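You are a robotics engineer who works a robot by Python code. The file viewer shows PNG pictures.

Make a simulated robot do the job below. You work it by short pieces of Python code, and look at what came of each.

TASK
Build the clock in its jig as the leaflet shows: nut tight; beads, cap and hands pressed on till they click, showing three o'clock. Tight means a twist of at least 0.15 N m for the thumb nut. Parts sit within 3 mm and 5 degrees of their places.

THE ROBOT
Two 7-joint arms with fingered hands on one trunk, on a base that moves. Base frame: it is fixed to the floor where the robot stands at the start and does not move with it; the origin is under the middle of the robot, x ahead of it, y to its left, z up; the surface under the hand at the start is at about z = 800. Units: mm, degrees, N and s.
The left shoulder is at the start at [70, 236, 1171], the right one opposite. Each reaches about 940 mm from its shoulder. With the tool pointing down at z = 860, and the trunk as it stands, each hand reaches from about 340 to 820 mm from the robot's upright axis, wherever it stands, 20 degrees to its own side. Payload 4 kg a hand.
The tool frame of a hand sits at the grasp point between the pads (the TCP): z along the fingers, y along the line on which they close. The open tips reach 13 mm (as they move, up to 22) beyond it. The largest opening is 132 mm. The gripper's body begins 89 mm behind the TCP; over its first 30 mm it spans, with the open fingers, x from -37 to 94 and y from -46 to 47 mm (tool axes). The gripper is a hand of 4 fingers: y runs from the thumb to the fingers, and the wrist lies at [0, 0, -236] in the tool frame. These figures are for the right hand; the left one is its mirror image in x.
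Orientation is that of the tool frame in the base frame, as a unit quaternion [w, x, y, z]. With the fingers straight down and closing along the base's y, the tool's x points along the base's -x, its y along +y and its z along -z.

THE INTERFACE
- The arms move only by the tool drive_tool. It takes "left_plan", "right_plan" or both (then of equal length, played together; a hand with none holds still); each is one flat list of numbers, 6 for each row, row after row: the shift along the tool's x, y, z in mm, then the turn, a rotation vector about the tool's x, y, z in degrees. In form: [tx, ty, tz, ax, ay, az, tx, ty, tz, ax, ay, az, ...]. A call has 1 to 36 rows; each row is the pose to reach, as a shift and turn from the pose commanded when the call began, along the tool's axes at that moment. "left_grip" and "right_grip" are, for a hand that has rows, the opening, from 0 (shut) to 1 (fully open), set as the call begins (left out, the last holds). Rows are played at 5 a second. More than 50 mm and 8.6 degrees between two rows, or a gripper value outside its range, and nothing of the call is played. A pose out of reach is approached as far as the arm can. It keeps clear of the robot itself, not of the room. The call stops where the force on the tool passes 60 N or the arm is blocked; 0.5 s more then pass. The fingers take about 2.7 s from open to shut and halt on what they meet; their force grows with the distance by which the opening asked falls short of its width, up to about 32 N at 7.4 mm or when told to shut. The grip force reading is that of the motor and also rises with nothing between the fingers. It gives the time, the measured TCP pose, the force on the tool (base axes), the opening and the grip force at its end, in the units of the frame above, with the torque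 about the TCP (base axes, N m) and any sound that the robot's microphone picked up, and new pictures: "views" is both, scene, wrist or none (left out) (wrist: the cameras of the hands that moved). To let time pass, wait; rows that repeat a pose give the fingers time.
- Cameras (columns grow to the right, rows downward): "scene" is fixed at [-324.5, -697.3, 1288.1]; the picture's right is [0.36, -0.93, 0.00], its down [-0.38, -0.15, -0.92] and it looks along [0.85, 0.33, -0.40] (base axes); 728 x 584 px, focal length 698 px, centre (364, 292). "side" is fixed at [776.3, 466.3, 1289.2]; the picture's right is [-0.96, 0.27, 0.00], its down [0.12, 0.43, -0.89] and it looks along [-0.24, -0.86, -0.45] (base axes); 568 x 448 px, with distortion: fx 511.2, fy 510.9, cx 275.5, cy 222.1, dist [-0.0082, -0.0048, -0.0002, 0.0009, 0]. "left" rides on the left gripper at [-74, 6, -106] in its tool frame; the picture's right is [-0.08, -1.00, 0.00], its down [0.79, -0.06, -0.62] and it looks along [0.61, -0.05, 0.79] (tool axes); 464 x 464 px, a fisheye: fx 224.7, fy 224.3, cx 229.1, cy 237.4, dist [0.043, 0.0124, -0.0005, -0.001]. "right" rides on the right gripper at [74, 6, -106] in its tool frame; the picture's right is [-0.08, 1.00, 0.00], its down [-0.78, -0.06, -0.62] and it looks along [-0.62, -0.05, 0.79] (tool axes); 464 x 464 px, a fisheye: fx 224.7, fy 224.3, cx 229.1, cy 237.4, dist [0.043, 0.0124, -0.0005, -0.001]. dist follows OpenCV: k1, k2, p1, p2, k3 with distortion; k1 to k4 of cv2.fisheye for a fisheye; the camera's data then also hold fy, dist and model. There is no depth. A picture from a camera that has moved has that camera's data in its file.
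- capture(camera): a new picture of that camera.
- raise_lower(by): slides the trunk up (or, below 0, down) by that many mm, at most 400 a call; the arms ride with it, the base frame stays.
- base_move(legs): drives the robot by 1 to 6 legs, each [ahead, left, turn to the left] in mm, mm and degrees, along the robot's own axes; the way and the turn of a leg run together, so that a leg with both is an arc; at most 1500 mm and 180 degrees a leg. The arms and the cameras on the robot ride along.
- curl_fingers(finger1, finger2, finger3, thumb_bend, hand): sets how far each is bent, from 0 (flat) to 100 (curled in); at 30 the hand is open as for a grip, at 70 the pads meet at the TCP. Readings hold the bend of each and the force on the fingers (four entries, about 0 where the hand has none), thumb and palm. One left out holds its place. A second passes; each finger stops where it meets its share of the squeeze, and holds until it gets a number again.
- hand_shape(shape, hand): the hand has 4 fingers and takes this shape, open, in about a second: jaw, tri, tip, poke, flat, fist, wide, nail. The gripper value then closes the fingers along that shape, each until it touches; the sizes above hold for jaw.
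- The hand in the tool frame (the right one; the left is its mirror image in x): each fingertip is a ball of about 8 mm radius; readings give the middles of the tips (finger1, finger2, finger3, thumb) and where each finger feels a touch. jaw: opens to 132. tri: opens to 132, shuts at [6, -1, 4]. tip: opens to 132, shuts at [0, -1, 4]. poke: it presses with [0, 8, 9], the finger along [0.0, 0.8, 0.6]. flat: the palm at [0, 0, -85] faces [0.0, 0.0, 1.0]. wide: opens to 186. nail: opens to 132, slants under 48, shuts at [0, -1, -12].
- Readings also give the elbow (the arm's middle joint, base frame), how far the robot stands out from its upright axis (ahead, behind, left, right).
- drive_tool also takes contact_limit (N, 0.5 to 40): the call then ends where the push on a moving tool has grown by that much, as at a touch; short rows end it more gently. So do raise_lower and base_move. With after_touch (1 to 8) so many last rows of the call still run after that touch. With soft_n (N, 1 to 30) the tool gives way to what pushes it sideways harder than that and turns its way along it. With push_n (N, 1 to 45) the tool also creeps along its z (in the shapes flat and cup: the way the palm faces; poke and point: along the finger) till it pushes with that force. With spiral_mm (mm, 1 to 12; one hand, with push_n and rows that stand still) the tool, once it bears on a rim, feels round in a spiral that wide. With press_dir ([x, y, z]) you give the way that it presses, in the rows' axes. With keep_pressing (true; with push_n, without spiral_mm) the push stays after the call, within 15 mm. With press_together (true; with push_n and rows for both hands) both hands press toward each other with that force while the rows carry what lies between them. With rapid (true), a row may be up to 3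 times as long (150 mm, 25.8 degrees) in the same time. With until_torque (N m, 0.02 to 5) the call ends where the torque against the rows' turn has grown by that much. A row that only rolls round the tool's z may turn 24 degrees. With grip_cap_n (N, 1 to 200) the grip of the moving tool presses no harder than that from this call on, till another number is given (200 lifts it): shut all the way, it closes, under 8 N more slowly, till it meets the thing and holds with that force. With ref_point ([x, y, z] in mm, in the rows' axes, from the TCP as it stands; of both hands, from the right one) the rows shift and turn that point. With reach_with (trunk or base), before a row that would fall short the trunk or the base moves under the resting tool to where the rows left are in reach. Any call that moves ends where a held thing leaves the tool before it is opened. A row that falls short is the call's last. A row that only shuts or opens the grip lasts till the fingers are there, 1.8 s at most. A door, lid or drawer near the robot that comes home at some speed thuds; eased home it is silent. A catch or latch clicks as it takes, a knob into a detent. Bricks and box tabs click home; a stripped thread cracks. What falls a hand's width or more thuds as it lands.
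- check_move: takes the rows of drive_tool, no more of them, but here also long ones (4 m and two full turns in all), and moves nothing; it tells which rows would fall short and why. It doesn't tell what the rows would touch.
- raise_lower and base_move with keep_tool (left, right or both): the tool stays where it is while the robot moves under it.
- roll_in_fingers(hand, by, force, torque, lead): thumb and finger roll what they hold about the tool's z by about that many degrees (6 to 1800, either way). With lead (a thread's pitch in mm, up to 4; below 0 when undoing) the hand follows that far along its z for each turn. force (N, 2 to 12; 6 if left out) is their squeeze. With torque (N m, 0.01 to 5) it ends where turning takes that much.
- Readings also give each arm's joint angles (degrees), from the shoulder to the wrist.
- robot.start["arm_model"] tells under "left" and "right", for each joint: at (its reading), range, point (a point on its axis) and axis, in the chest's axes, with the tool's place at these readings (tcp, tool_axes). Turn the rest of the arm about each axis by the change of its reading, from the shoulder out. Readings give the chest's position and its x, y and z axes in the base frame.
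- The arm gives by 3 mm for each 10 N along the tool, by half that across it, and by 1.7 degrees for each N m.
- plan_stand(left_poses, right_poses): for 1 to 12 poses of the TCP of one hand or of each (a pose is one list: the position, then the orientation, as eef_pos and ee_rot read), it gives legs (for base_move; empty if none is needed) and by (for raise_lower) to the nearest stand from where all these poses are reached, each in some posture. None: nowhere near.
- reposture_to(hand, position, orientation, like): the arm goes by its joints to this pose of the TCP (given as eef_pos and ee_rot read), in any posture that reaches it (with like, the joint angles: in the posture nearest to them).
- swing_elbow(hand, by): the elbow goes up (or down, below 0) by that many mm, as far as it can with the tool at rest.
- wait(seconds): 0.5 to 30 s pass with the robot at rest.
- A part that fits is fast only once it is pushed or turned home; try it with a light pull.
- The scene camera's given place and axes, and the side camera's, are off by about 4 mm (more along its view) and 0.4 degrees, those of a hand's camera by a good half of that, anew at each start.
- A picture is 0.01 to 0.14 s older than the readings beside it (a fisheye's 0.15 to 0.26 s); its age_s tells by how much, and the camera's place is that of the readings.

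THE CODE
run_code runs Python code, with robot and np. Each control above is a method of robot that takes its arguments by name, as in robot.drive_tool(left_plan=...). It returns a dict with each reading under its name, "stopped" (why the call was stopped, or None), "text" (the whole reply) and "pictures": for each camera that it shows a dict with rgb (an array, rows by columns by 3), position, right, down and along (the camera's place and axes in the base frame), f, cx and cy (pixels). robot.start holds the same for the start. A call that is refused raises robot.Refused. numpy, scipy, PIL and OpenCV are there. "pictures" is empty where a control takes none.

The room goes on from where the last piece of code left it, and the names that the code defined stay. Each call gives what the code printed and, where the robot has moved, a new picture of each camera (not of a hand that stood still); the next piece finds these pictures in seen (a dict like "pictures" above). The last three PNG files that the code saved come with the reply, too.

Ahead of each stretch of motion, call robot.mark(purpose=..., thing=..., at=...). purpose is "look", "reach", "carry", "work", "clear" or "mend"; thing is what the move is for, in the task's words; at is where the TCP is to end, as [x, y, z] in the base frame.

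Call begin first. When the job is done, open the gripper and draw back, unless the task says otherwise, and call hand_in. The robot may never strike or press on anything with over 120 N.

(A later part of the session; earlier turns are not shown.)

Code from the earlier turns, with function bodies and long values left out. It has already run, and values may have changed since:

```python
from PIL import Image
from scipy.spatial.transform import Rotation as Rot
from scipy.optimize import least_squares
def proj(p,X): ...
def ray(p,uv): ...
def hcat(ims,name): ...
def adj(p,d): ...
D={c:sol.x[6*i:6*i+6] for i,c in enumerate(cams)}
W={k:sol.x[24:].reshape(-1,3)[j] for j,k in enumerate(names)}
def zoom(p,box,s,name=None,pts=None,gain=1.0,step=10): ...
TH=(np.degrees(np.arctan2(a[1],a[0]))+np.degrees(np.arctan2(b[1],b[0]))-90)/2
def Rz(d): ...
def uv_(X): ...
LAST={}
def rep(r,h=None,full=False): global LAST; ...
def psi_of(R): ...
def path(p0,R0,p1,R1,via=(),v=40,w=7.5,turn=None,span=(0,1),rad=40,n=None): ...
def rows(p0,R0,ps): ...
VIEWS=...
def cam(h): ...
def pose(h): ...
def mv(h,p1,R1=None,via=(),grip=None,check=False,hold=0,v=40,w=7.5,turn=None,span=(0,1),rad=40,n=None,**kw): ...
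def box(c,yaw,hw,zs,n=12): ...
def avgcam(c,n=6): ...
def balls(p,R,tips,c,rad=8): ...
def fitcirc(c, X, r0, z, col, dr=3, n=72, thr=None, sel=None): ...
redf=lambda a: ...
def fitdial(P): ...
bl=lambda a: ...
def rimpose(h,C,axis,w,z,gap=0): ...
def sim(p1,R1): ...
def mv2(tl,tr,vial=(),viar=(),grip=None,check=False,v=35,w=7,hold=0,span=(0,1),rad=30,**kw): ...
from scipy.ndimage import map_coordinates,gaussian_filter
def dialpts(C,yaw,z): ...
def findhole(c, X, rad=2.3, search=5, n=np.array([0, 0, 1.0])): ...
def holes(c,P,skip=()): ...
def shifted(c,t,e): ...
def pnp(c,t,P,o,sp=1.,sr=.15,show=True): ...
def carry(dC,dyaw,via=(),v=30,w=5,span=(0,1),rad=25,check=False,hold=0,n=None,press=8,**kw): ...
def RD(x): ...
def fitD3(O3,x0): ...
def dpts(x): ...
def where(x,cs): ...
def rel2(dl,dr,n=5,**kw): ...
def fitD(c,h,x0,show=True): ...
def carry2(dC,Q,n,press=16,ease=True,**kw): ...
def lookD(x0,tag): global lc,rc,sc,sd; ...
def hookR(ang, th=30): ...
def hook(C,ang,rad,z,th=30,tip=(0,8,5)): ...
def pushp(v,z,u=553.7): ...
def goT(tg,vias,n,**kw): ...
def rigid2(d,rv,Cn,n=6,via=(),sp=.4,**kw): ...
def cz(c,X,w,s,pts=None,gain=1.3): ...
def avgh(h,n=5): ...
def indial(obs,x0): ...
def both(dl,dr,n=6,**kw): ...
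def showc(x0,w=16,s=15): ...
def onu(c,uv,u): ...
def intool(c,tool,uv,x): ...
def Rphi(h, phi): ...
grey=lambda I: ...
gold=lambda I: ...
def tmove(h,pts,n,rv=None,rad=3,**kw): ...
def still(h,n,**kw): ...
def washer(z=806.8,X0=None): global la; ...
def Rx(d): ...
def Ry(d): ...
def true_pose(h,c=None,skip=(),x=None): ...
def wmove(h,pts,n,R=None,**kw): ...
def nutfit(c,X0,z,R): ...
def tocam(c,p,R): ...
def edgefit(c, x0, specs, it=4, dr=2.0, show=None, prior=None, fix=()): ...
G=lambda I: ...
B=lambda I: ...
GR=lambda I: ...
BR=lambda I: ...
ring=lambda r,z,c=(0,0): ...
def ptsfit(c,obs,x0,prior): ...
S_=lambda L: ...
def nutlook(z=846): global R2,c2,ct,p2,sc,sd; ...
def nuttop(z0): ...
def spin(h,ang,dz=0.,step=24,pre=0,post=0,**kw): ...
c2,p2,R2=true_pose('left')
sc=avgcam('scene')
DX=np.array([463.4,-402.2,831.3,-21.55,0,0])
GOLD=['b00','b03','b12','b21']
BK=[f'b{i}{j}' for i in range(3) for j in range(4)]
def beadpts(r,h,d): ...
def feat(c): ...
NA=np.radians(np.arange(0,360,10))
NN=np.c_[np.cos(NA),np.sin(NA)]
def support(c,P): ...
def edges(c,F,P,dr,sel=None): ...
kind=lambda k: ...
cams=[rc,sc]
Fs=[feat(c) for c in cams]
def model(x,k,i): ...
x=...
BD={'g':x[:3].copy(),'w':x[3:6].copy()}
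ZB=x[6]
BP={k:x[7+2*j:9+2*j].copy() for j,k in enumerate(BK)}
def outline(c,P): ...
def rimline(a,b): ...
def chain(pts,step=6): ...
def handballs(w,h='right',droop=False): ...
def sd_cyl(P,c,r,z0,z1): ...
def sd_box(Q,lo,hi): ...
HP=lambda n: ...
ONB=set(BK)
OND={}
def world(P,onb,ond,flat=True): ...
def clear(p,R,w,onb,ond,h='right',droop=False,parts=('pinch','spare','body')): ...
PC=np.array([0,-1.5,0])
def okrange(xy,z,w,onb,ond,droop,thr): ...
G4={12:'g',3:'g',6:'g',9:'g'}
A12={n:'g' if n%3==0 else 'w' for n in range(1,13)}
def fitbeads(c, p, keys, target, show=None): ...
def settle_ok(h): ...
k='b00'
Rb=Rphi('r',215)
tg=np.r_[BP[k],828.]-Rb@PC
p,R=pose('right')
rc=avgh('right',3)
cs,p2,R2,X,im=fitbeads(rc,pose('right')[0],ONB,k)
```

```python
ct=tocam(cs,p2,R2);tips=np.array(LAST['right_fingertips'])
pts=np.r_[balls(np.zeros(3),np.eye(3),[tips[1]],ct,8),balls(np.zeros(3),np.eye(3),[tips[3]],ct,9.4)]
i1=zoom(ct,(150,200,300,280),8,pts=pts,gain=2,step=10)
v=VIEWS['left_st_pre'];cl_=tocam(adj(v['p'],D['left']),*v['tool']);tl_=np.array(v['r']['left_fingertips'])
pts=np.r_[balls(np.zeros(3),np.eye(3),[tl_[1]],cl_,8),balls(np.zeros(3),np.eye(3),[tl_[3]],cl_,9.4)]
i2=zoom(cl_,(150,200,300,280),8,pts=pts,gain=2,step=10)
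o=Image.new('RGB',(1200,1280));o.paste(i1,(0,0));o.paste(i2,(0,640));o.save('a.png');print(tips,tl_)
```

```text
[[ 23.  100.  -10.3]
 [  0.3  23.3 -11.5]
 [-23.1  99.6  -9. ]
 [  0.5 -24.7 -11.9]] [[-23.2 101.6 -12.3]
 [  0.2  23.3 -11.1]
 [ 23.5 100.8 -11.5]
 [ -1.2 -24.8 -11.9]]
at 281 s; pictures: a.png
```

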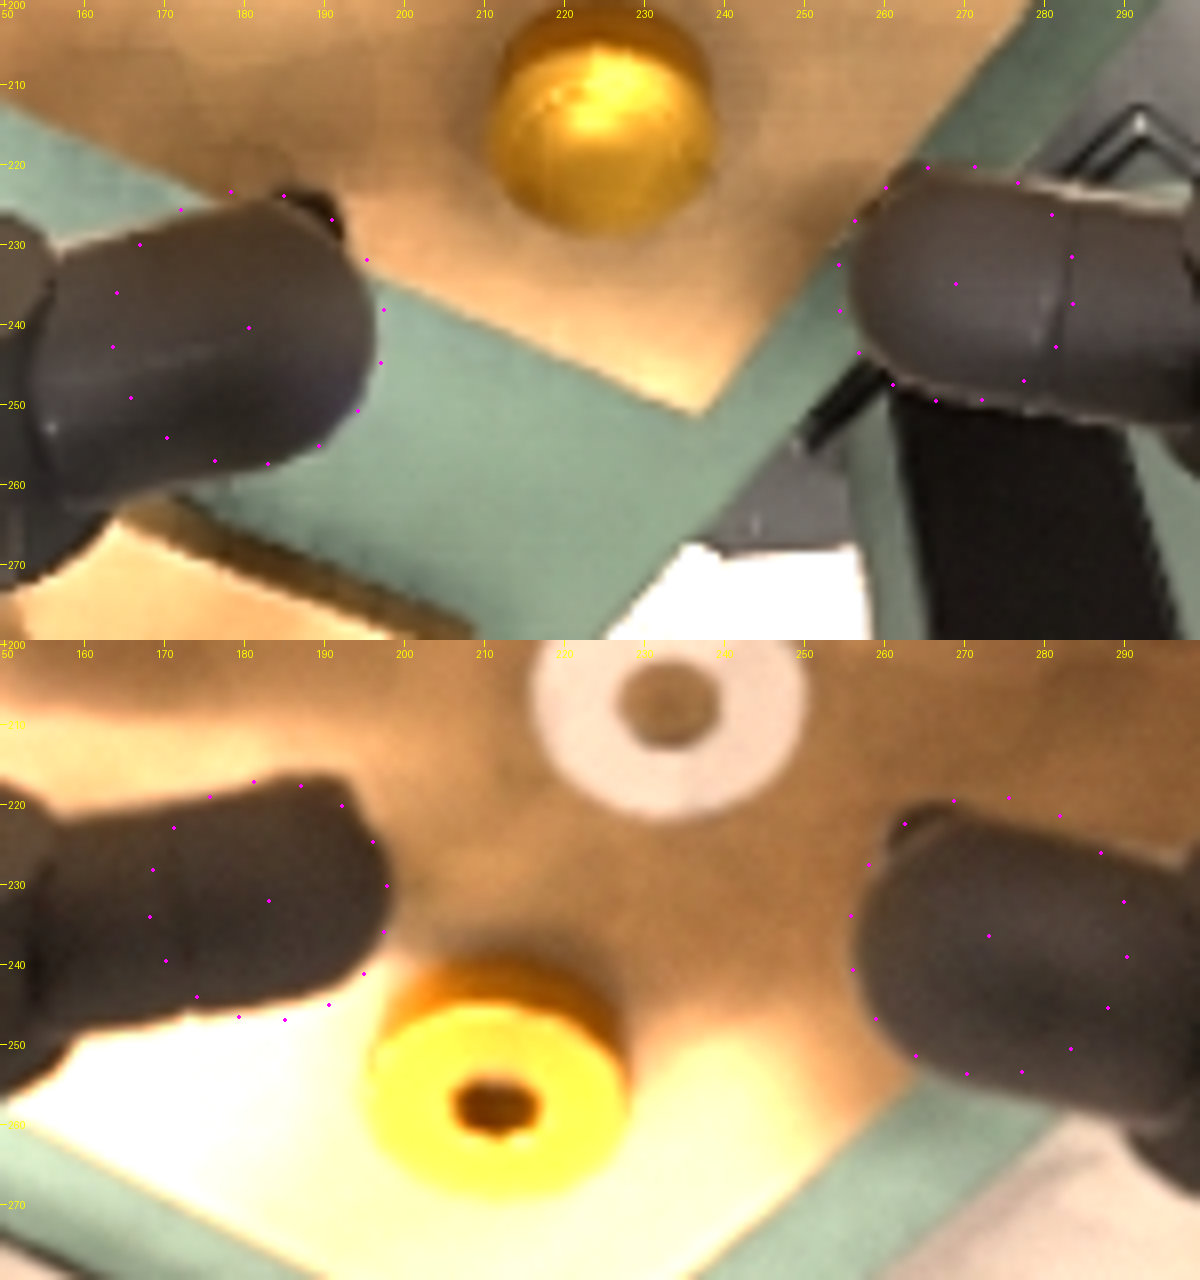

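```python
PCR=np.array([0.2,-1.3,2.5])   # where a bead's base should be in the tool
t=R2.T@(X-p2);d=t-PCR
r=tmove('right',[d*[1,1,.3],d],4,contact_limit=3)
r=still('right',3,grip=0,grip_cap_n=10)
def inhand(kd,x0=None,show=True,prior=(2,2,1.0,6,6),c=None):
    c=avgh('right',3) if c is None else c;p,R=pose('right');ct=tocam(c,p,R);F=feat(ct);tips=np.array(LAST['right_fingertips'])
    x0=np.r_[PCR,0,0] if x0 is None else np.array(x0,float);x=x0.copy();B=beadpts(*BD[kd])*[1,1,-1]
    M=lambda x:x[:3]+B@Rot.from_rotvec(np.radians([x[3],x[4],0])).as_matrix().T
    def free(pt):
        d=ray(ct,pt)
        for T,r_,s in((tips[1],8.8,1),(tips[3],10.2,-1)):
            for o in([0,0,0],[0,s*6,-2],[0,s*12,-4]):
                v=T+o-ct['position']
                if np.linalg.norm(v-(v@d)*d)<r_:return False
        return True
    for dr in(4,2.5,2):
        o=edges(ct,F,M(x),dr,sel=lambda n,pt:free(pt+1.5*n) and abs(n[1])>.3);ok=~np.isnan(o)
        s=least_squares(lambda x:np.r_[(support(ct,M(x))[0]-.2-o)[ok]/.3,(x-x0)/np.array(prior)],x,loss='cauchy');x=s.x
    print('  in hand',x,ok.sum(),'res %.2f'%(np.median(np.abs(s.fun[:-5]))*.3))
    return x,cz(ct,x[:3]-[0,0,4],32,11,pts=outline(ct,M(x)),gain=1.6),ct
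xb,i1,ct=inhand('g')
r=tmove('right',[(0,0,-22)],4)
xb,i2,ct=inhand('g',xb);sc=avgcam('scene');sd=avgcam('side');p,R=pose('right')
hcat([i1,i2],'a.png');hcat([cz(sc,p,22,16,gain=1.5),cz(sd,p,18,19,gain=1.8)],'b.png')
```

```text
t 282.4 stopped None ["right joints allow a turn about the tool's z of: [240.0, -110.0]"]
  right [ 315.  -542.6  813.7] psi 284.0 z [0.002, -0.004, -1.0] F [0.2, -0.1, -0.3] M [-0.02, 0.01, 0.01] w 31.6 gf 0.0 ff [0.0, 0.0, 0.1, 0.0, 0.0, 0.0]
   tips [[23.0, 100.0, -10.3], [0.3, 23.3, -11.5], [-23.3, 101.8, -10.6], [0.5, -24.7, -11.9]] None
t 284.5 stopped None ["right joints allow a turn about the tool's z of: [240.0, -110.0]"]
  right [ 314.8 -542.   814.5] psi 284.0 z [0.002, -0.004, -1.0] F [-0.7, 0.2, 1.9] M [-0.01, 0.0, 0.03] w 10.8 gf 10.3 ff [0.0, 7.6, 0.0, 0.0, 6.6, 0.1]
   tips [[22.7, 90.7, -2.7], [0.0, 11.3, -11.0], [-23.6, 91.2, -1.6], [-0.3, -17.0, -12.9]] [None, [2.0, 7.1, -4.6], None, [1.7, -11.1, -5.1]]
  in hand [-0.29 -1.63  3.64 -3.62 -6.82] 21 res 0.14
t 285.8 stopped None ["right joints allow a turn about the tool's z of: [240.0, -110.0]"]
  right [ 315.8 -542.8  834.3] psi 284.0 z [0.002, -0.004, -1.0] F [-0.4, 1.0, -0.1] M [-0.03, -0.01, -0.04] w 10.5 gf 10.0 ff [0.0, 8.2, 0.1, 0.1, 8.2, 0.0]
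   tips [[23.6, 80.3, 2.3], [0.0, 11.3, -11.0], [-23.4, 83.7, 2.1], [-0.2, -17.2, -12.2]] [None, [2.1, 7.0, -4.3], None, [2.2, -12.3, -4.0]]
  in hand [-0.99 -1.73  4.66 -4.08 -4.08] 21 res 0.11
at 286 s; pictures: scene, right, side, a.png, b.png
```

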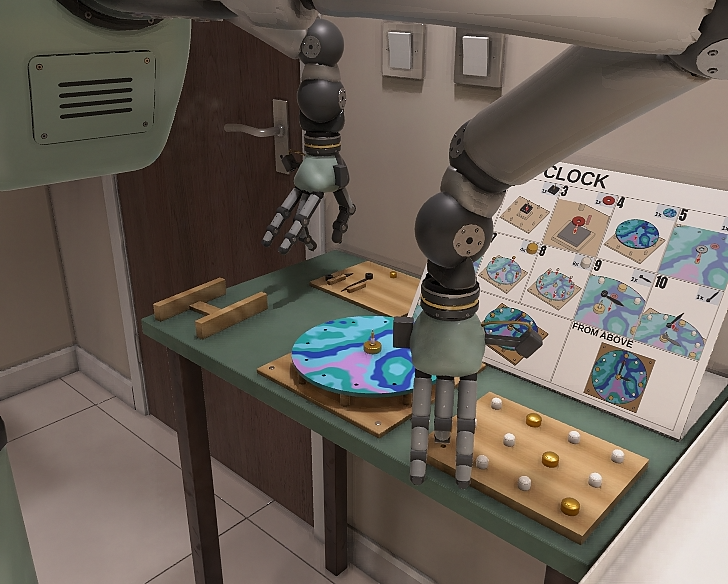

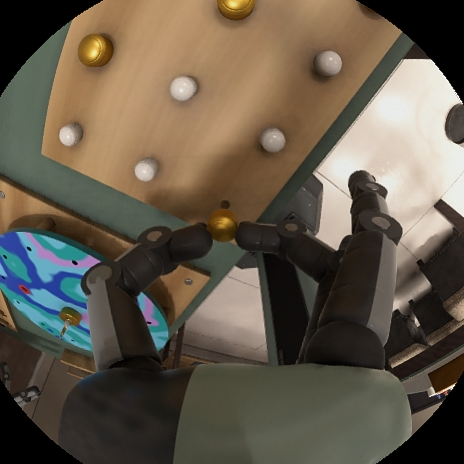

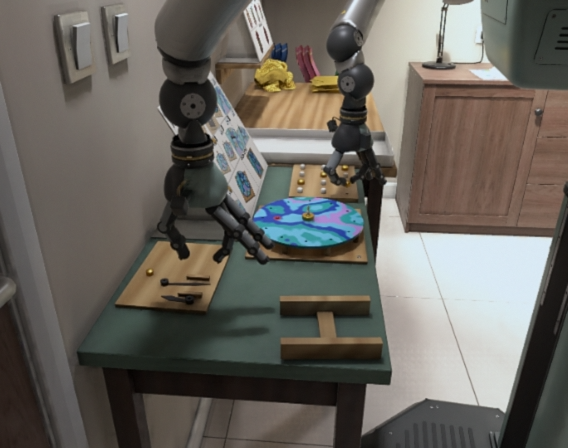

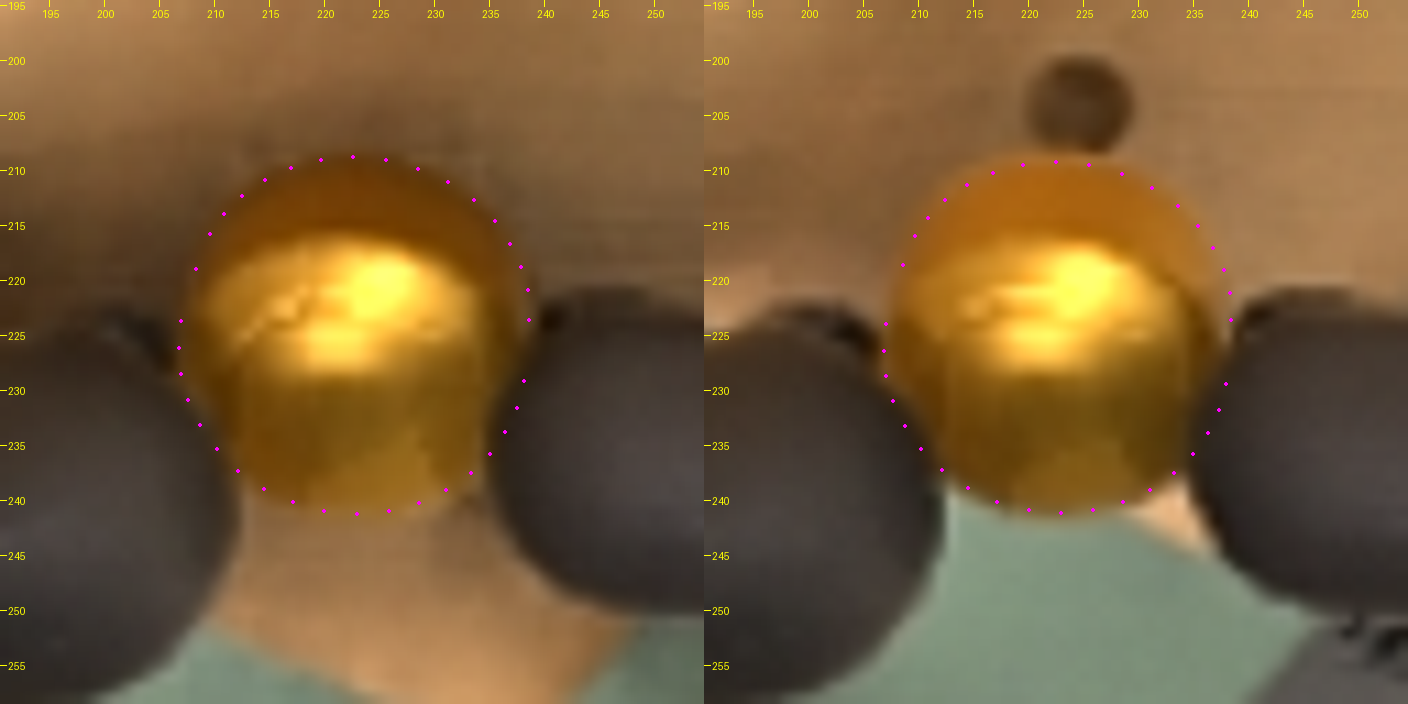

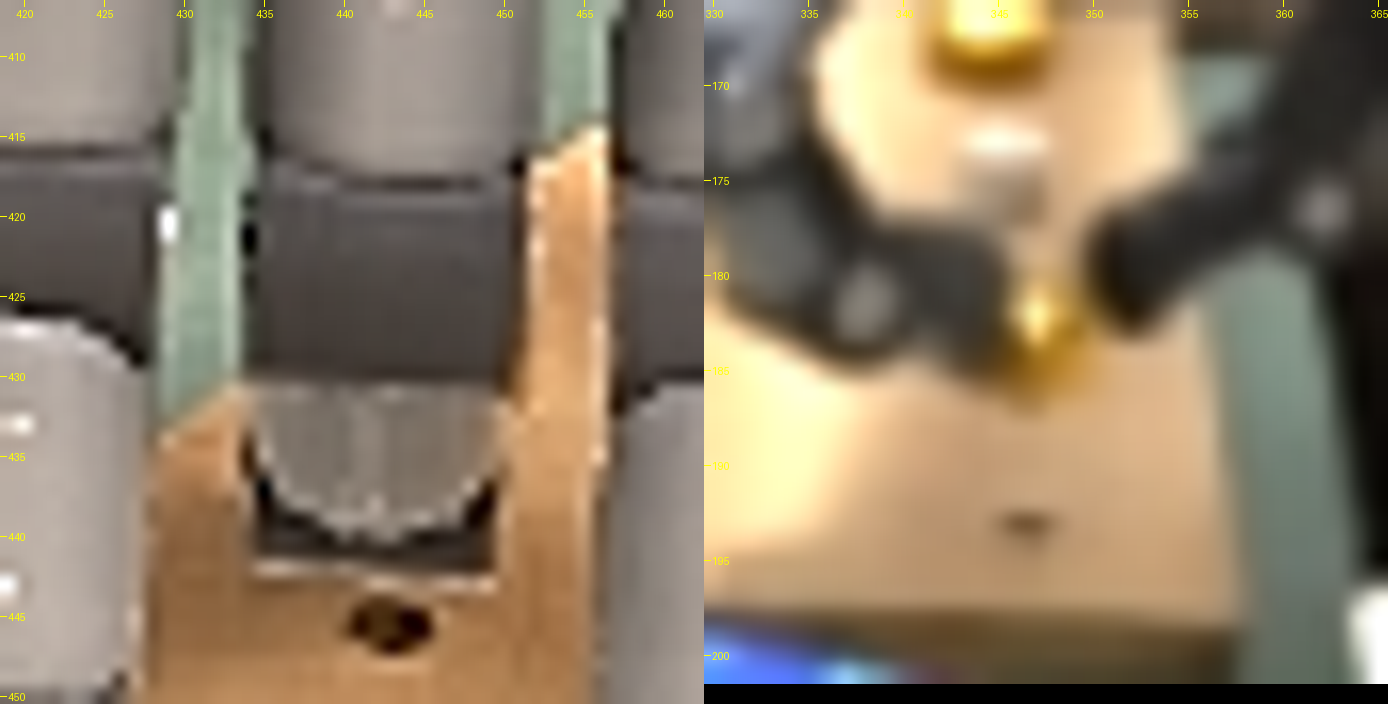

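```python
BD['g']=np.array([9.0,6.0,4.6])
xb,i1,ct0=inhand('g',[0,-1.6,3.1,0,0],prior=(2,2,.01,.01,.01))
n=3;Rb=Rphi('r',215);tg=np.r_[HP(n)[:2],843.5]-Rb@xb[:3]
robot.mark(purpose='carry',thing='gold bead',at=(tg-[0,0,12]).round(1).tolist())
p,R=pose('right')
mv('right',tg,Rb,via=[p+[0,0,28],np.r_[tg[:2],864]],v=30,rad=20,hold=1)
def aim(n,kd,xb,skip=()):
    global c2,p2,R2
    c=avgh('right',3);p,R=pose('right');P=dpts(DX);sk=['dc','dr']+['h%d'%m for m in OND]+list(skip)
    o=holes(c,P,skip=sk);c2,e=pnp(c,p,P,o,sp=1.5);p2=p+e[:3];R2=Rot.from_rotvec(np.radians(e[3:])).as_matrix()@R
    x,im,ct=inhand(kd,xb,prior=(1,1,.01,.01,.01),c=c)
    B=p2+R2@x[:3];d=HP(n)-B;print('  base at',B,'to hole',d)
    return x,d,cz(c2,B,32,11,pts=np.r_[outline(c2,B+(beadpts(*BD[kd])*[1,1,-1])@R2.T),ring(2.3,831.3,HP(n))],gain=1.6)
xb,d,i2=aim(n,'g',xb);sc=avgcam('scene');sd=avgcam('side')
hcat([i1,i2],'a.png');hcat([cz(sc,p2,22,16,gain=1.5),cz(sd,p2,18,19,gain=1.8)],'b.png')
```

```text
in hand [ 0.44 -1.7   3.1  -0.    0.  ] 21 res 0.20
t 287.9 stopped None ["right joints allow a turn about the tool's z of: [230.0, -120.0]"]
  right [ 426.4 -488.3  847.9] psi 284.0 z [-0.001, -0.004, -1.0] F [0.1, 0.4, 0.2] M [0.0, 0.0, 0.0] w 10.5 gf 9.9 ff [0.0, 8.3, 0.1, 0.0, 8.5, 0.0]
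   pose [ 426.94 -488.81  846.17] err [-0.91 -1.06 -0.43] rot err [-0.17 -0.08  0.08] rows 9 q [86.0, 34.3, -117.5, 113.5, -63.5, -14.9, -54.6]
  pnp [ 1.23 -1.75  0.65 -0.07  0.01  0.17] {'h12': 0.0, 'h1': 0.0, 'h2': 0.2, 'h5': 0.1, 'h6': 0.1, 'h7': 0.1, 'h8': 0.3}
  in hand [ 1.07 -2.08  3.1  -0.   -0.  ] 21 res 0.31
  base at [ 430.45 -491.1   843.72] to hole [ -0.85   3.33 -12.42]
at 288 s; pictures: scene, right, side, a.png, b.png
```

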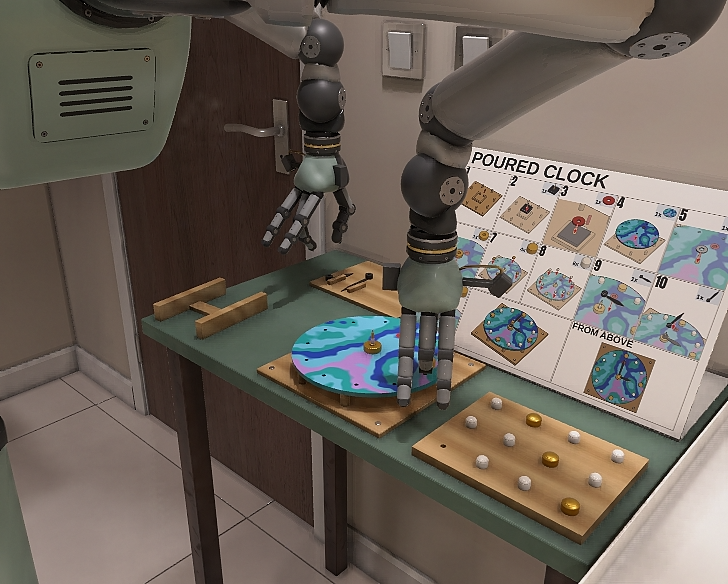

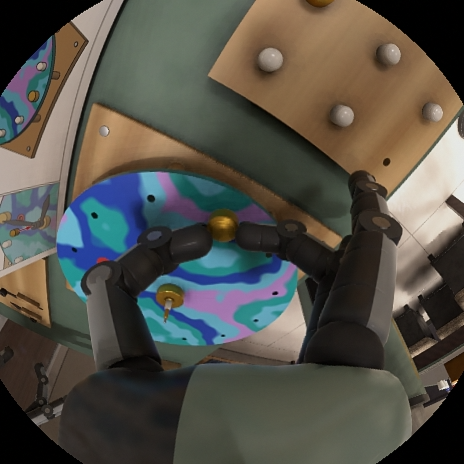

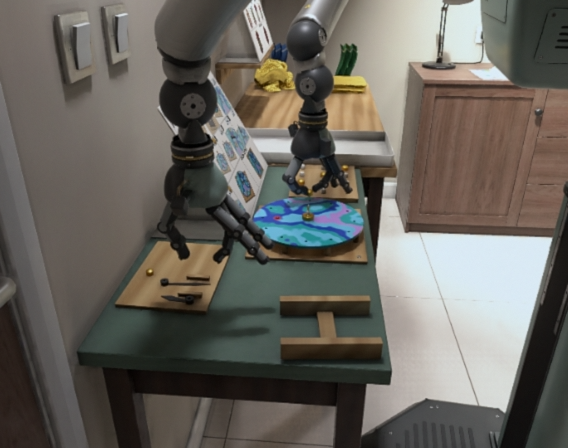

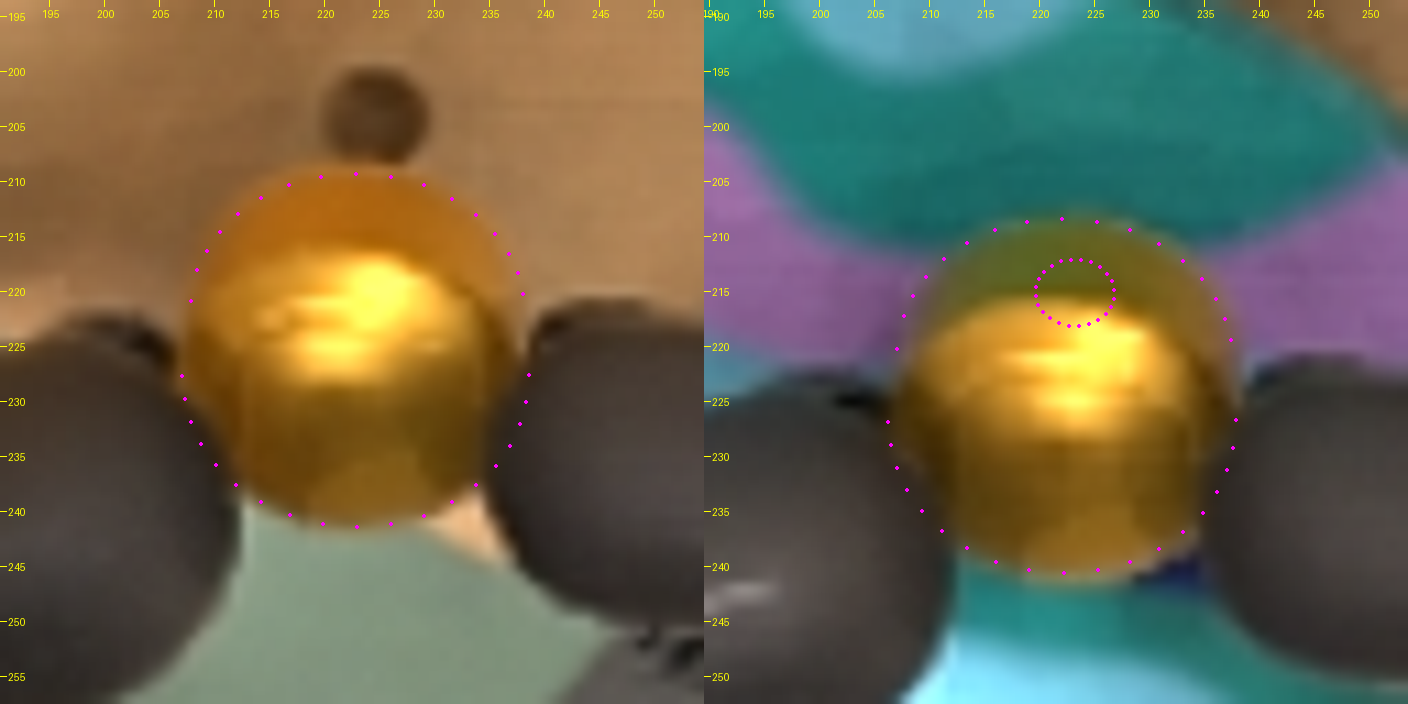

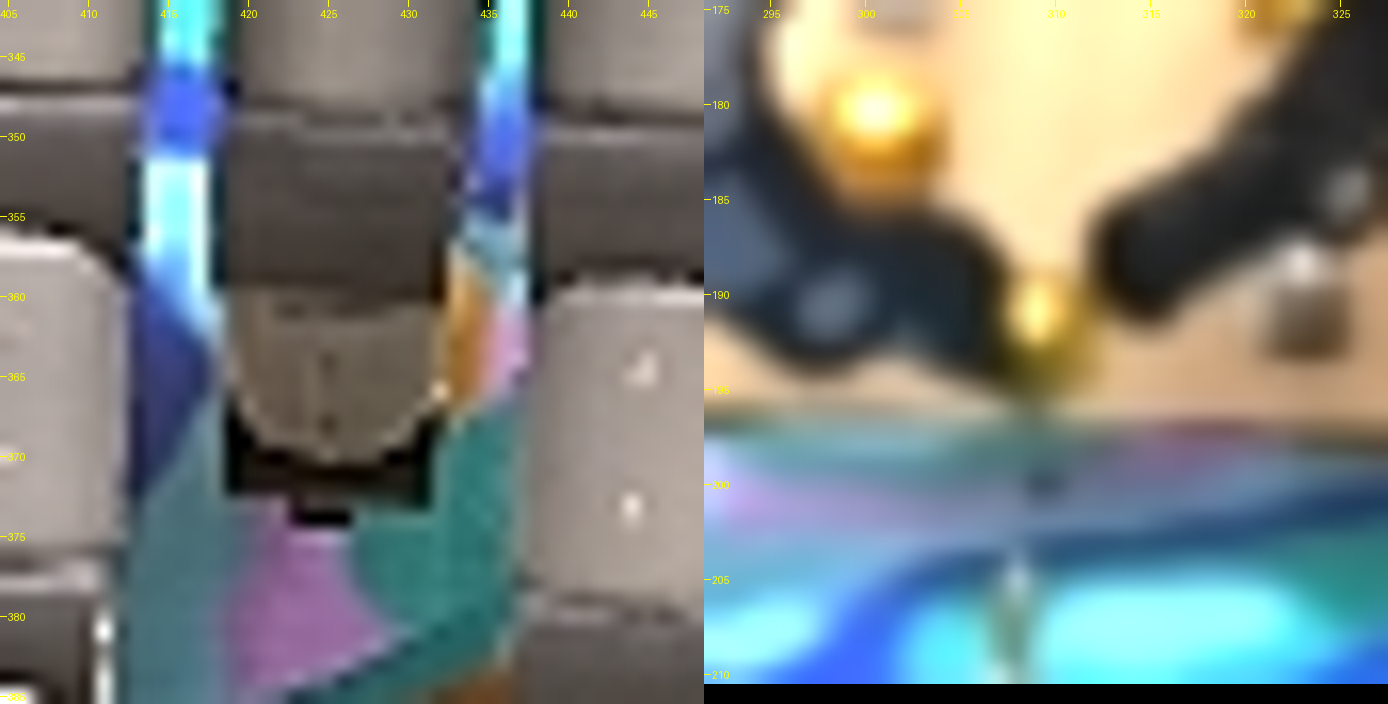

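```python
xb=np.array([0.5,-1.75,3.1,0,0]);B=p2+R2@xb[:3];d=HP(n)-B;print(B,d)
robot.mark(purpose='work',thing='gold bead',at=(p2+d).round(1).tolist())
r=wmove('right',[d*[1,1,0]+[0,0,-2],d+[0,0,-1]],9,R=R2,rad=1,contact_limit=3)
def check(n,kd,xb):
    global c2,p2,R2,sc,sd
    c=avgh('right',3);p,R=pose('right');P=dpts(DX);sk=['dc','dr','h%d'%n]+['h%d'%m for m in OND]
    o=holes(c,P,skip=sk);c2,e=pnp(c,p,P,o,sp=1.5);p2=p+e[:3];R2=Rot.from_rotvec(np.radians(e[3:])).as_matrix()@R
    B=p2+R2@xb[:3];print('  base (if unmoved in hand) at',B,'to hole',HP(n)-B)
    sc=avgcam('scene');sd=avgcam('side');S=HP(n)+beadpts(*BD[kd])
    hcat([cz(c2,HP(n)+[0,0,5],30,9,pts=outline(c2,S),gain=1.6),cz(sc,HP(n)+[0,0,5],18,13,pts=outline(sc,S),gain=1.4),cz(sd,HP(n)+[0,0,5],14,17,pts=outline(sd,S),gain=1.5)],'a.png')
check(n,'g',xb)
```

```text
[ 430.   -490.63  843.72] [ -0.39   2.86 -12.42]
t 290.3 stopped stopped in row 9 (right hand): the force on the tool changed by as much as was asked; the commanded pose now lies on the row's line, as far along as the tool got ["right joints allow a turn about the tool's z of: [230.0, -120.0]", 'heard: snap', "stopped in row 9 (right hand): the force on the tool changed by as much as was asked; the commanded pose now lies on the row's line, as far along as the tool got"]
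  right [ 427.3 -485.4  835.1] psi 284.0 z [0.002, -0.004, -1.0] F [-0.6, 0.1, -0.6] M [-0.01, -0.02, -0.01] w 10.5 gf 9.7 ff [0.0, 7.5, 0.0, 0.0, 8.2, 0.1]
   tips [[23.6, 80.3, 2.3], [-0.2, 11.6, -10.3], [-23.4, 83.7, 2.1], [-0.1, -17.3, -13.1]] [None, [2.4, 7.3, -3.8], None, [2.2, -10.8, -4.6]]
  pnp [ 0.32 -1.83 -1.25 -0.04 -0.01 -0.32] {'h12': 0.1, 'h1': 0.1, 'h2': 0.2, 'h4': 0.3, 'h5': 0.1, 'h6': 0.1, 'h7': 0.0, 'h8': 0.2, 'h11': 0.1}
  base (if unmoved in hand) at [ 429.56 -486.86  831.17] to hole [ 0.04 -0.91  0.13]
at 290 s; pictures: scene, right, side, a.png
```

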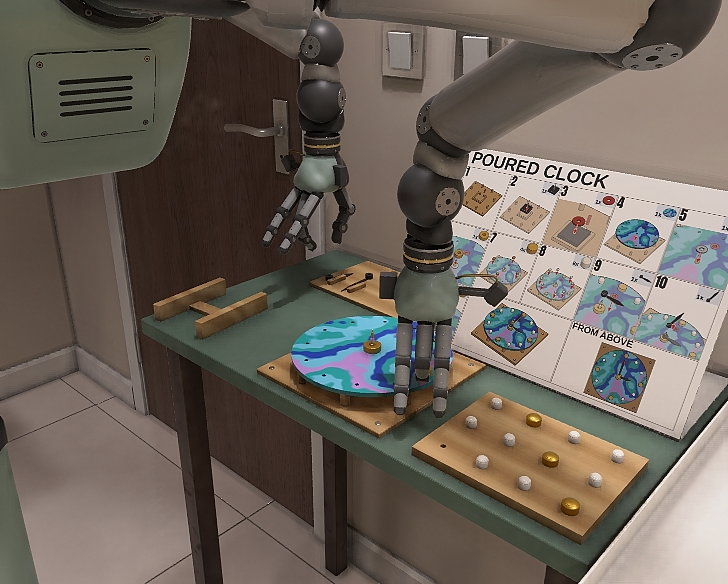

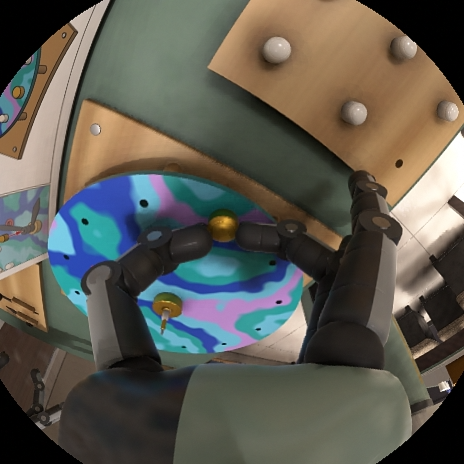

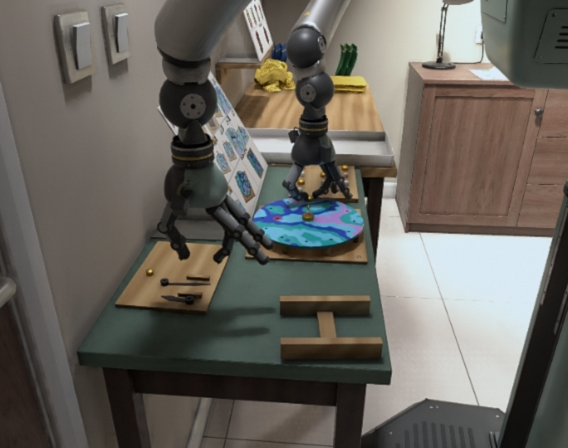

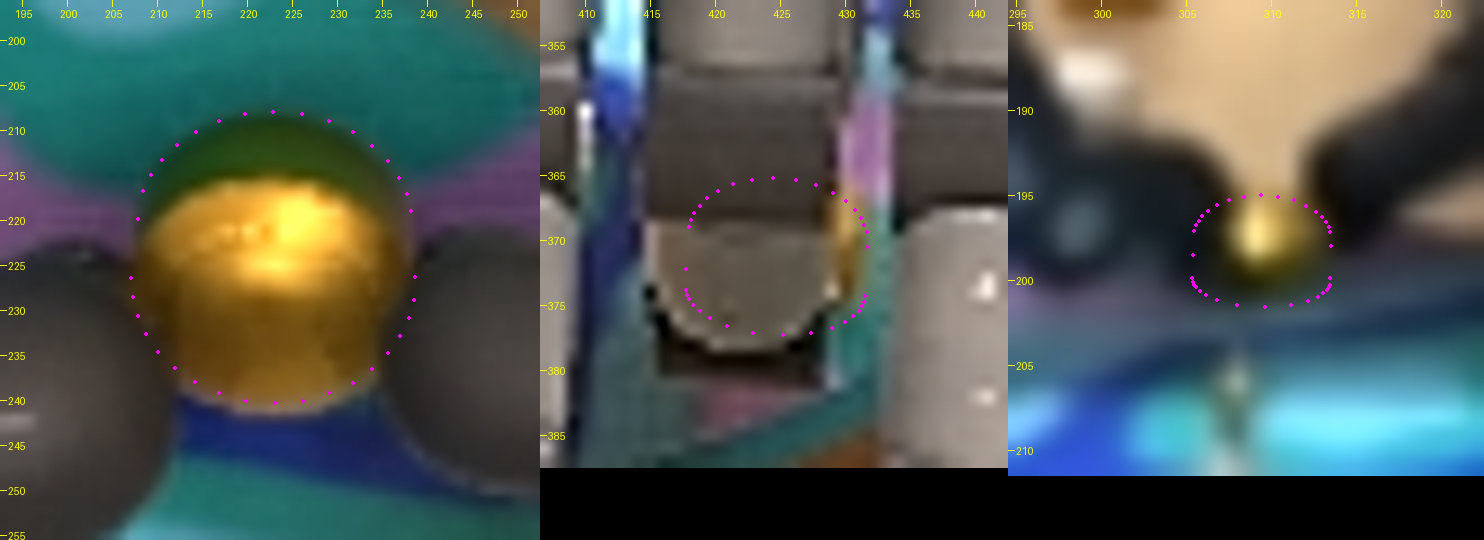

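```python
def pull(h,dz=.7):
    r=rep(robot.drive_tool(**{h+'_plan':[0,0,-dz,0,0,0]*4}),h);print('   mean force',r.get(h+'_mean force'),r.get(h+'_touch'));return r
r=pull('right')
check(n,'g',xb)
```

```text
t 291.1 stopped None ["right joints allow a turn about the tool's z of: [230.0, -120.0]"]
  right [ 427.2 -485.4  835.1] psi 284.0 z [0.002, -0.004, -1.0] F [-0.2, -0.2, -1.8] M [0.03, -0.02, -0.03] w 10.5 gf 9.9 ff [0.0, 7.6, 0.0, 0.0, 8.1, 0.0]
   mean force [-0.06, 0.08, -1.1] [None, [1.8, 7.1, -4.0], None, [1.5, -12.3, -3.3]]
  pnp [ 0.28 -1.87 -1.17 -0.04 -0.01 -0.33] {'h12': 0.1, 'h1': 0.1, 'h2': 0.2, 'h4': 0.3, 'h5': 0.1, 'h6': 0.2, 'h7': 0.1, 'h8': 0.2, 'h11': 0.1}
  base (if unmoved in hand) at [ 429.5  -486.88  831.26] to hole [ 0.11 -0.89  0.04]
at 291 s; pictures: scene, side, a.png
```

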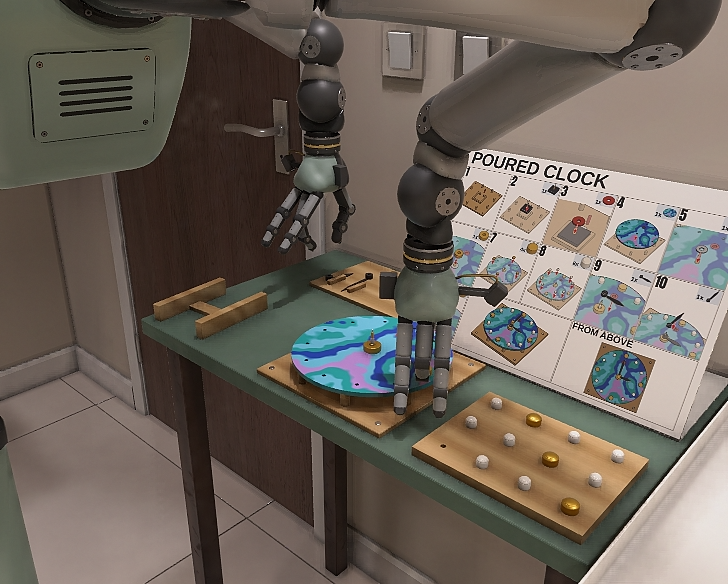

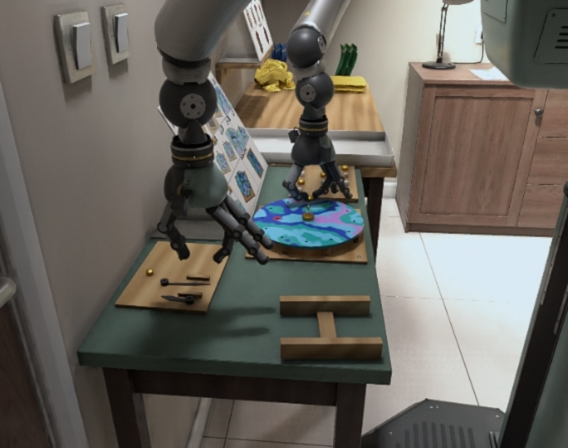

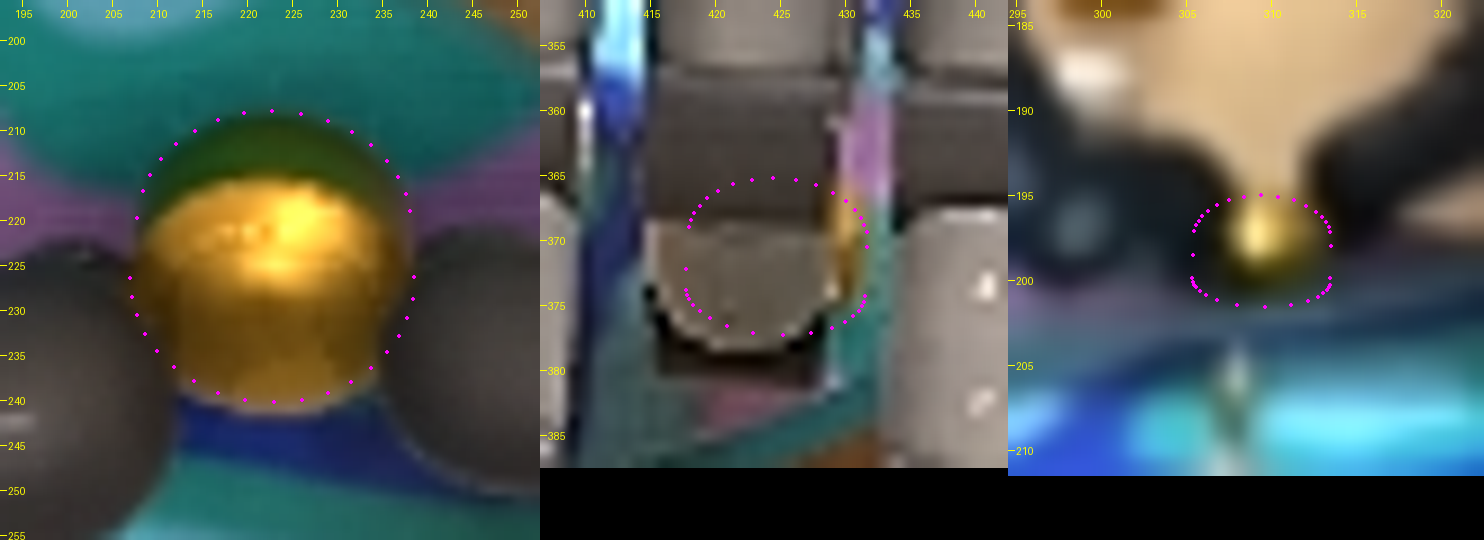

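```python
BD['w']=np.array([6.45,7.1,3.9])
def clear2(p,R,w,droop,held,h='right'):
    H=handballs(w,h,droop);B=np.concatenate(list(H.values()))
    if held is not None:B=np.r_[B,held]
    P=p+B[:,:3]@R.T;return min((float((d-B[:,3]).min()),k) for k,d in world(P,ONB,OND).items())
def transit(h,p1,R1,w,droop,held=None,up0=16,up1=8,pre=0,gripw=None,turn=None,start=None,hold=1,go=True,thr=7,**kw):
    p0,R0=pose(h) if start is None else start
    if turn is None:turn=phi_of(R1)-phi_of(R0)
    for zt in np.arange(max(p0[2]+up0+4,p1[2]+up1+6),930,5):
        via=[np.r_[p0[:2],zt],np.r_[p1[:2],zt]];L=(zt-p0[2])+np.linalg.norm(p1[:2]-p0[:2])+(zt-p1[2])
        span=(up0/L,1-.6*up1/L);rad=float(min(zt-p0[2]-up0*.6,zt-p1[2]-up1*.3,35))
        ps=path(p0,R0,p1,R1,via,8,3,turn,span,rad)
        cl=[clear2(p,R,w,droop,held,h) for p,R in ps if np.linalg.norm(p[:2]-p0[:2])>4 and np.linalg.norm(p[:2]-p1[:2])>4]
        if min(cl)[0]>=thr:break
    else:raise Exception('no clear path %s'%(min(cl),))
    ps=path(p0,R0,p1,R1,via,36,8.2,turn,span,rad);ps=[(p0,R0)]*pre+ps+[ps[-1]]*hold
    print('  transit z %.0f clearance %s rows %d turn %.0f'%(zt,min(cl),len(ps),turn))
    a={h+'_plan':rows(p0,R0,ps)};t=robot.check_move(**a)['text'];assert t.startswith('every row'),t
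    if not go:return
    if gripw is not None:a[h+'_grip']=gripw/132
    r=rep(robot.drive_tool(**a,**kw),h);print('   q',r[h+'_joint angles']);assert not r['stopped'];return r
def phi_of(R):return (psi_of(R)-TH-90+30)%360-30
OPEN={'g':30,'w':25};NAME={'g':'gold bead','w':'white bead'}
def fetch(k,ph,pre=1):
    global cs,p2,R2,X
    kd=kind(k);Rb=Rphi('r',ph);tg=np.r_[BP[k],828.]-Rb@(PCR*[1,1,0])
    robot.mark(purpose='reach',thing=NAME[kd],at=np.r_[tg[:2],813.2].round(1).tolist())
    transit('right',tg,Rb,OPEN[kd],False,pre=pre,gripw=OPEN[kd],up1=6,thr=5.5)
    cs,p2,R2,X,im=fitbeads(avgh('right',3),pose('right')[0],ONB,k);return im
def take(k):
    global xb
    kd=kind(k);t=R2.T@(X-p2);d=t-PCR;assert np.hypot(*d[:2])<4.5 and 12<d[2]<19,d
    r=tmove('right',[d*[1,1,.3],d],4,contact_limit=3);assert not r['stopped']
    r=still('right',3,grip=0,grip_cap_n=10);ONB.discard(k)
    zb=PCR[2]+max(0,r['right_mean force'][2])*.3
    xb,im,ct=inhand(kd,[0.3,-1.6,zb,0,0],prior=(2,2,.01,.01,.01));return im
OND[3]='g';ONB.discard('b00')
i1=fetch('b03',150)
i2=take('b03');hcat([i1,i2],'a.png')
```

```text
transit z 856 clearance (16.136172480800997, 'h3') rows 13 turn -65
t 295.1 stopped None ["right joints allow a turn about the tool's z of: [200.0, -140.0]"]
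  right [ 259.5 -689.   827. ] psi 218.3 z [-0.001, 0.002, -1.0] F [0.6, -1.4, -0.3] M [-0.02, -0.01, 0.03] w 29.3 gf 0.0 ff [0.0, 0.0, 0.0, 0.0, 0.0, 0.0]
   q [86.9, 76.4, -123.7, 114.4, -55.9, -15.0, -32.0]
  beads {'b10': 36, 'b23': 0, 'b01': 36, 'b03': 36, 'b21': 36, 'b02': 25, 'b11': 36, 'b22': 36, 'b13': 0, 'b12': 36} shift [ 0.79 -1.38 -0.87 -0.1   0.2   0.67] res 0.19 own [-0.04 -0.06] tcp z 826.2 in tool [-0.93 -0.36 15.48]
t 296.3 stopped None ["right joints allow a turn about the tool's z of: [200.0, -140.0]"]
  right [ 261.7 -688.   815.2] psi 218.4 z [0.001, 0.004, -1.0] F [0.0, 0.2, 0.4] M [0.0, 0.01, -0.01] w 29.3 gf 0.1 ff [0.0, 0.0, 0.0, 0.0, 0.0, 0.1]
   tips [[22.9, 102.9, -12.0], [0.4, 23.8, -11.5], [-23.0, 98.6, -9.5], [-0.1, -24.6, -12.2]] None
t 298.1 stopped None ["right joints allow a turn about the tool's z of: [200.0, -140.0]"]
  right [ 261.6 -688.1  815.2] psi 218.4 z [0.001, 0.004, -1.0] F [-1.0, -0.1, 0.2] M [0.02, 0.0, 0.0] w 9.1 gf 10.4 ff [0.0, 9.2, 0.0, 0.0, 9.2, 0.1]
   tips [[23.2, 89.7, -1.3], [0.5, 12.2, -9.7], [-23.4, 92.2, -2.7], [-0.5, -17.6, -12.3]] [None, [0.5, 5.4, -3.5], None, [0.3, -10.7, -2.6]]
  in hand [ 0.61 -2.02  2.55 -0.    0.  ] 22 res 0.30
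at 298 s; pictures: scene, right, side, a.png
```

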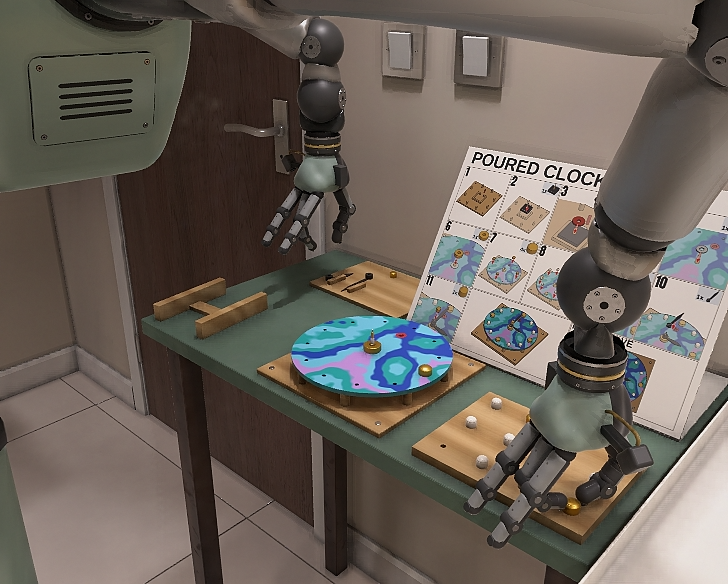

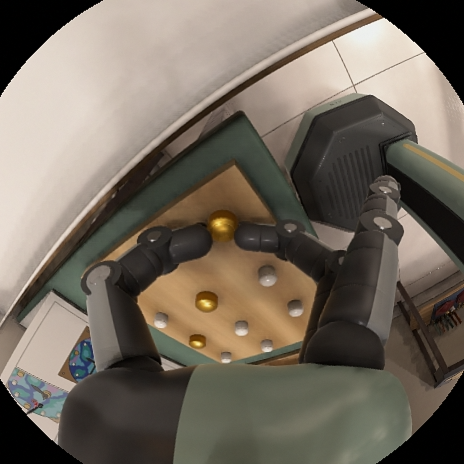

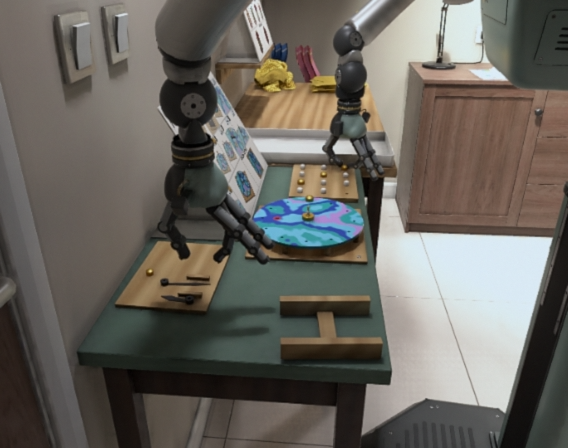

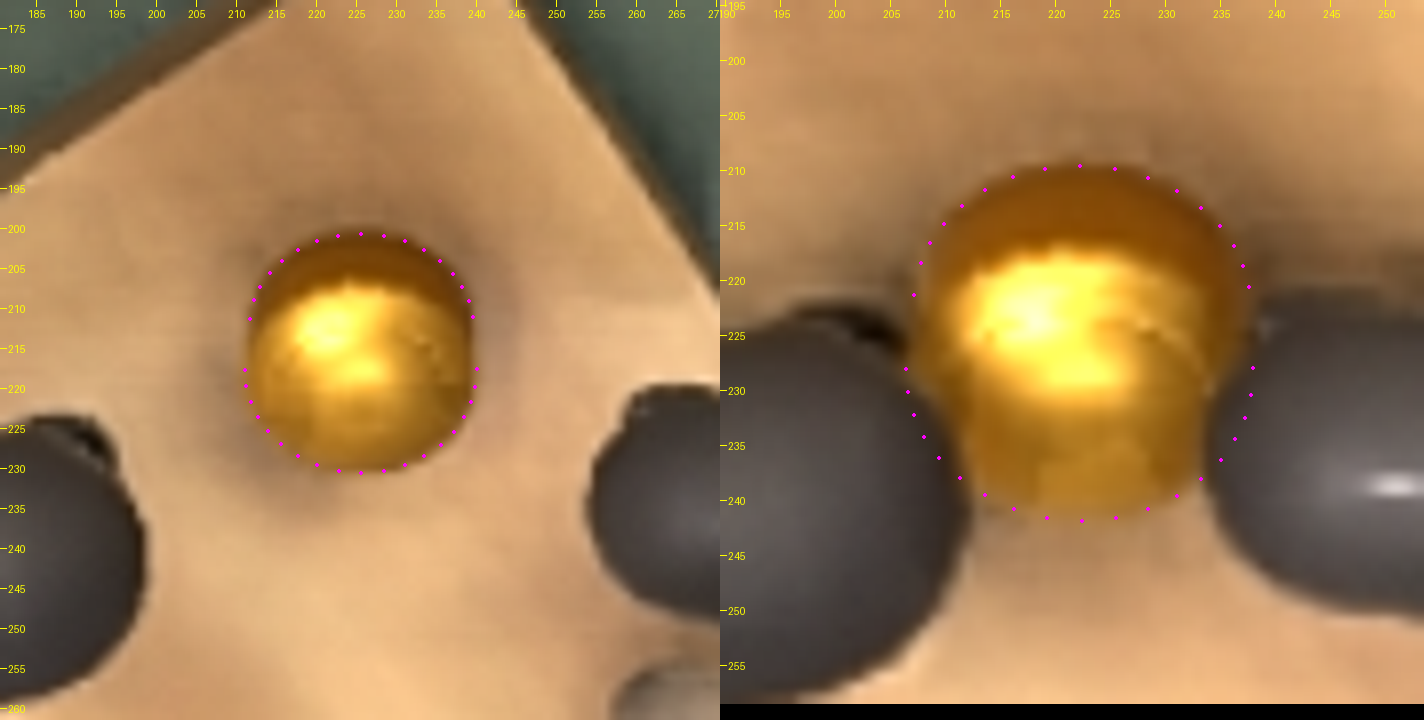

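```python
sc=avgcam('scene');p,R=pose('right');print(p,LAST['right_eef_pos'])
c=avgh('right',4)
BC={k:np.array(W[k]) for k in('kmp','kpp','kpm','kmm')}
cs_,p3,R3,X3,im=fitbeads(c,p,ONB|{'b03'},'b03')
for zz in(2.5,3.5,4.5,5.5):inhand('g',[0.3,-1.6,zz,0,0],prior=(2,2,.01,.01,.01),c=c)
tips=np.array(LAST['right_fingertips'])
hcat([cz(sc,np.r_[BP['b03'],818],30,12,gain=1.5,pts=np.r_[balls(p3,R3,[tips[1]],sc,8),balls(p3,R3,[tips[3]],sc,9.4),outline(sc,np.r_[BP['b03'],ZB]+beadpts(*BD['g']))]),zoom(cs_,(100,100,340,380),2.6,pts=np.array(list(BC.values())),step=20)],'a.png')
```

```text
[ 262.03 -688.95  816.09] [261.6, -688.1, 815.2]
  beads {'b10': 36, 'b23': 0, 'b01': 36, 'b03': 17, 'b21': 36, 'b02': 28, 'b11': 36, 'b22': 36, 'b13': 2, 'b12': 36} shift [-0.13 -0.53 -1.7  -0.16  0.    0.5 ] res 0.26 own [ 0.26 -0.52] tcp z 814.4 in tool [-0.07 -1.87  3.67]
  in hand [ 0.63 -2.02  2.5  -0.    0.  ] 22 res 0.32
  in hand [ 0.04 -2.1   3.5  -0.    0.  ] 22 res 0.21
  in hand [-0.58 -2.15  4.5  -0.    0.  ] 22 res 0.16
  in hand [-1.22 -2.23  5.5  -0.   -0.  ] 22 res 0.12
at 298 s; pictures: a.png
```

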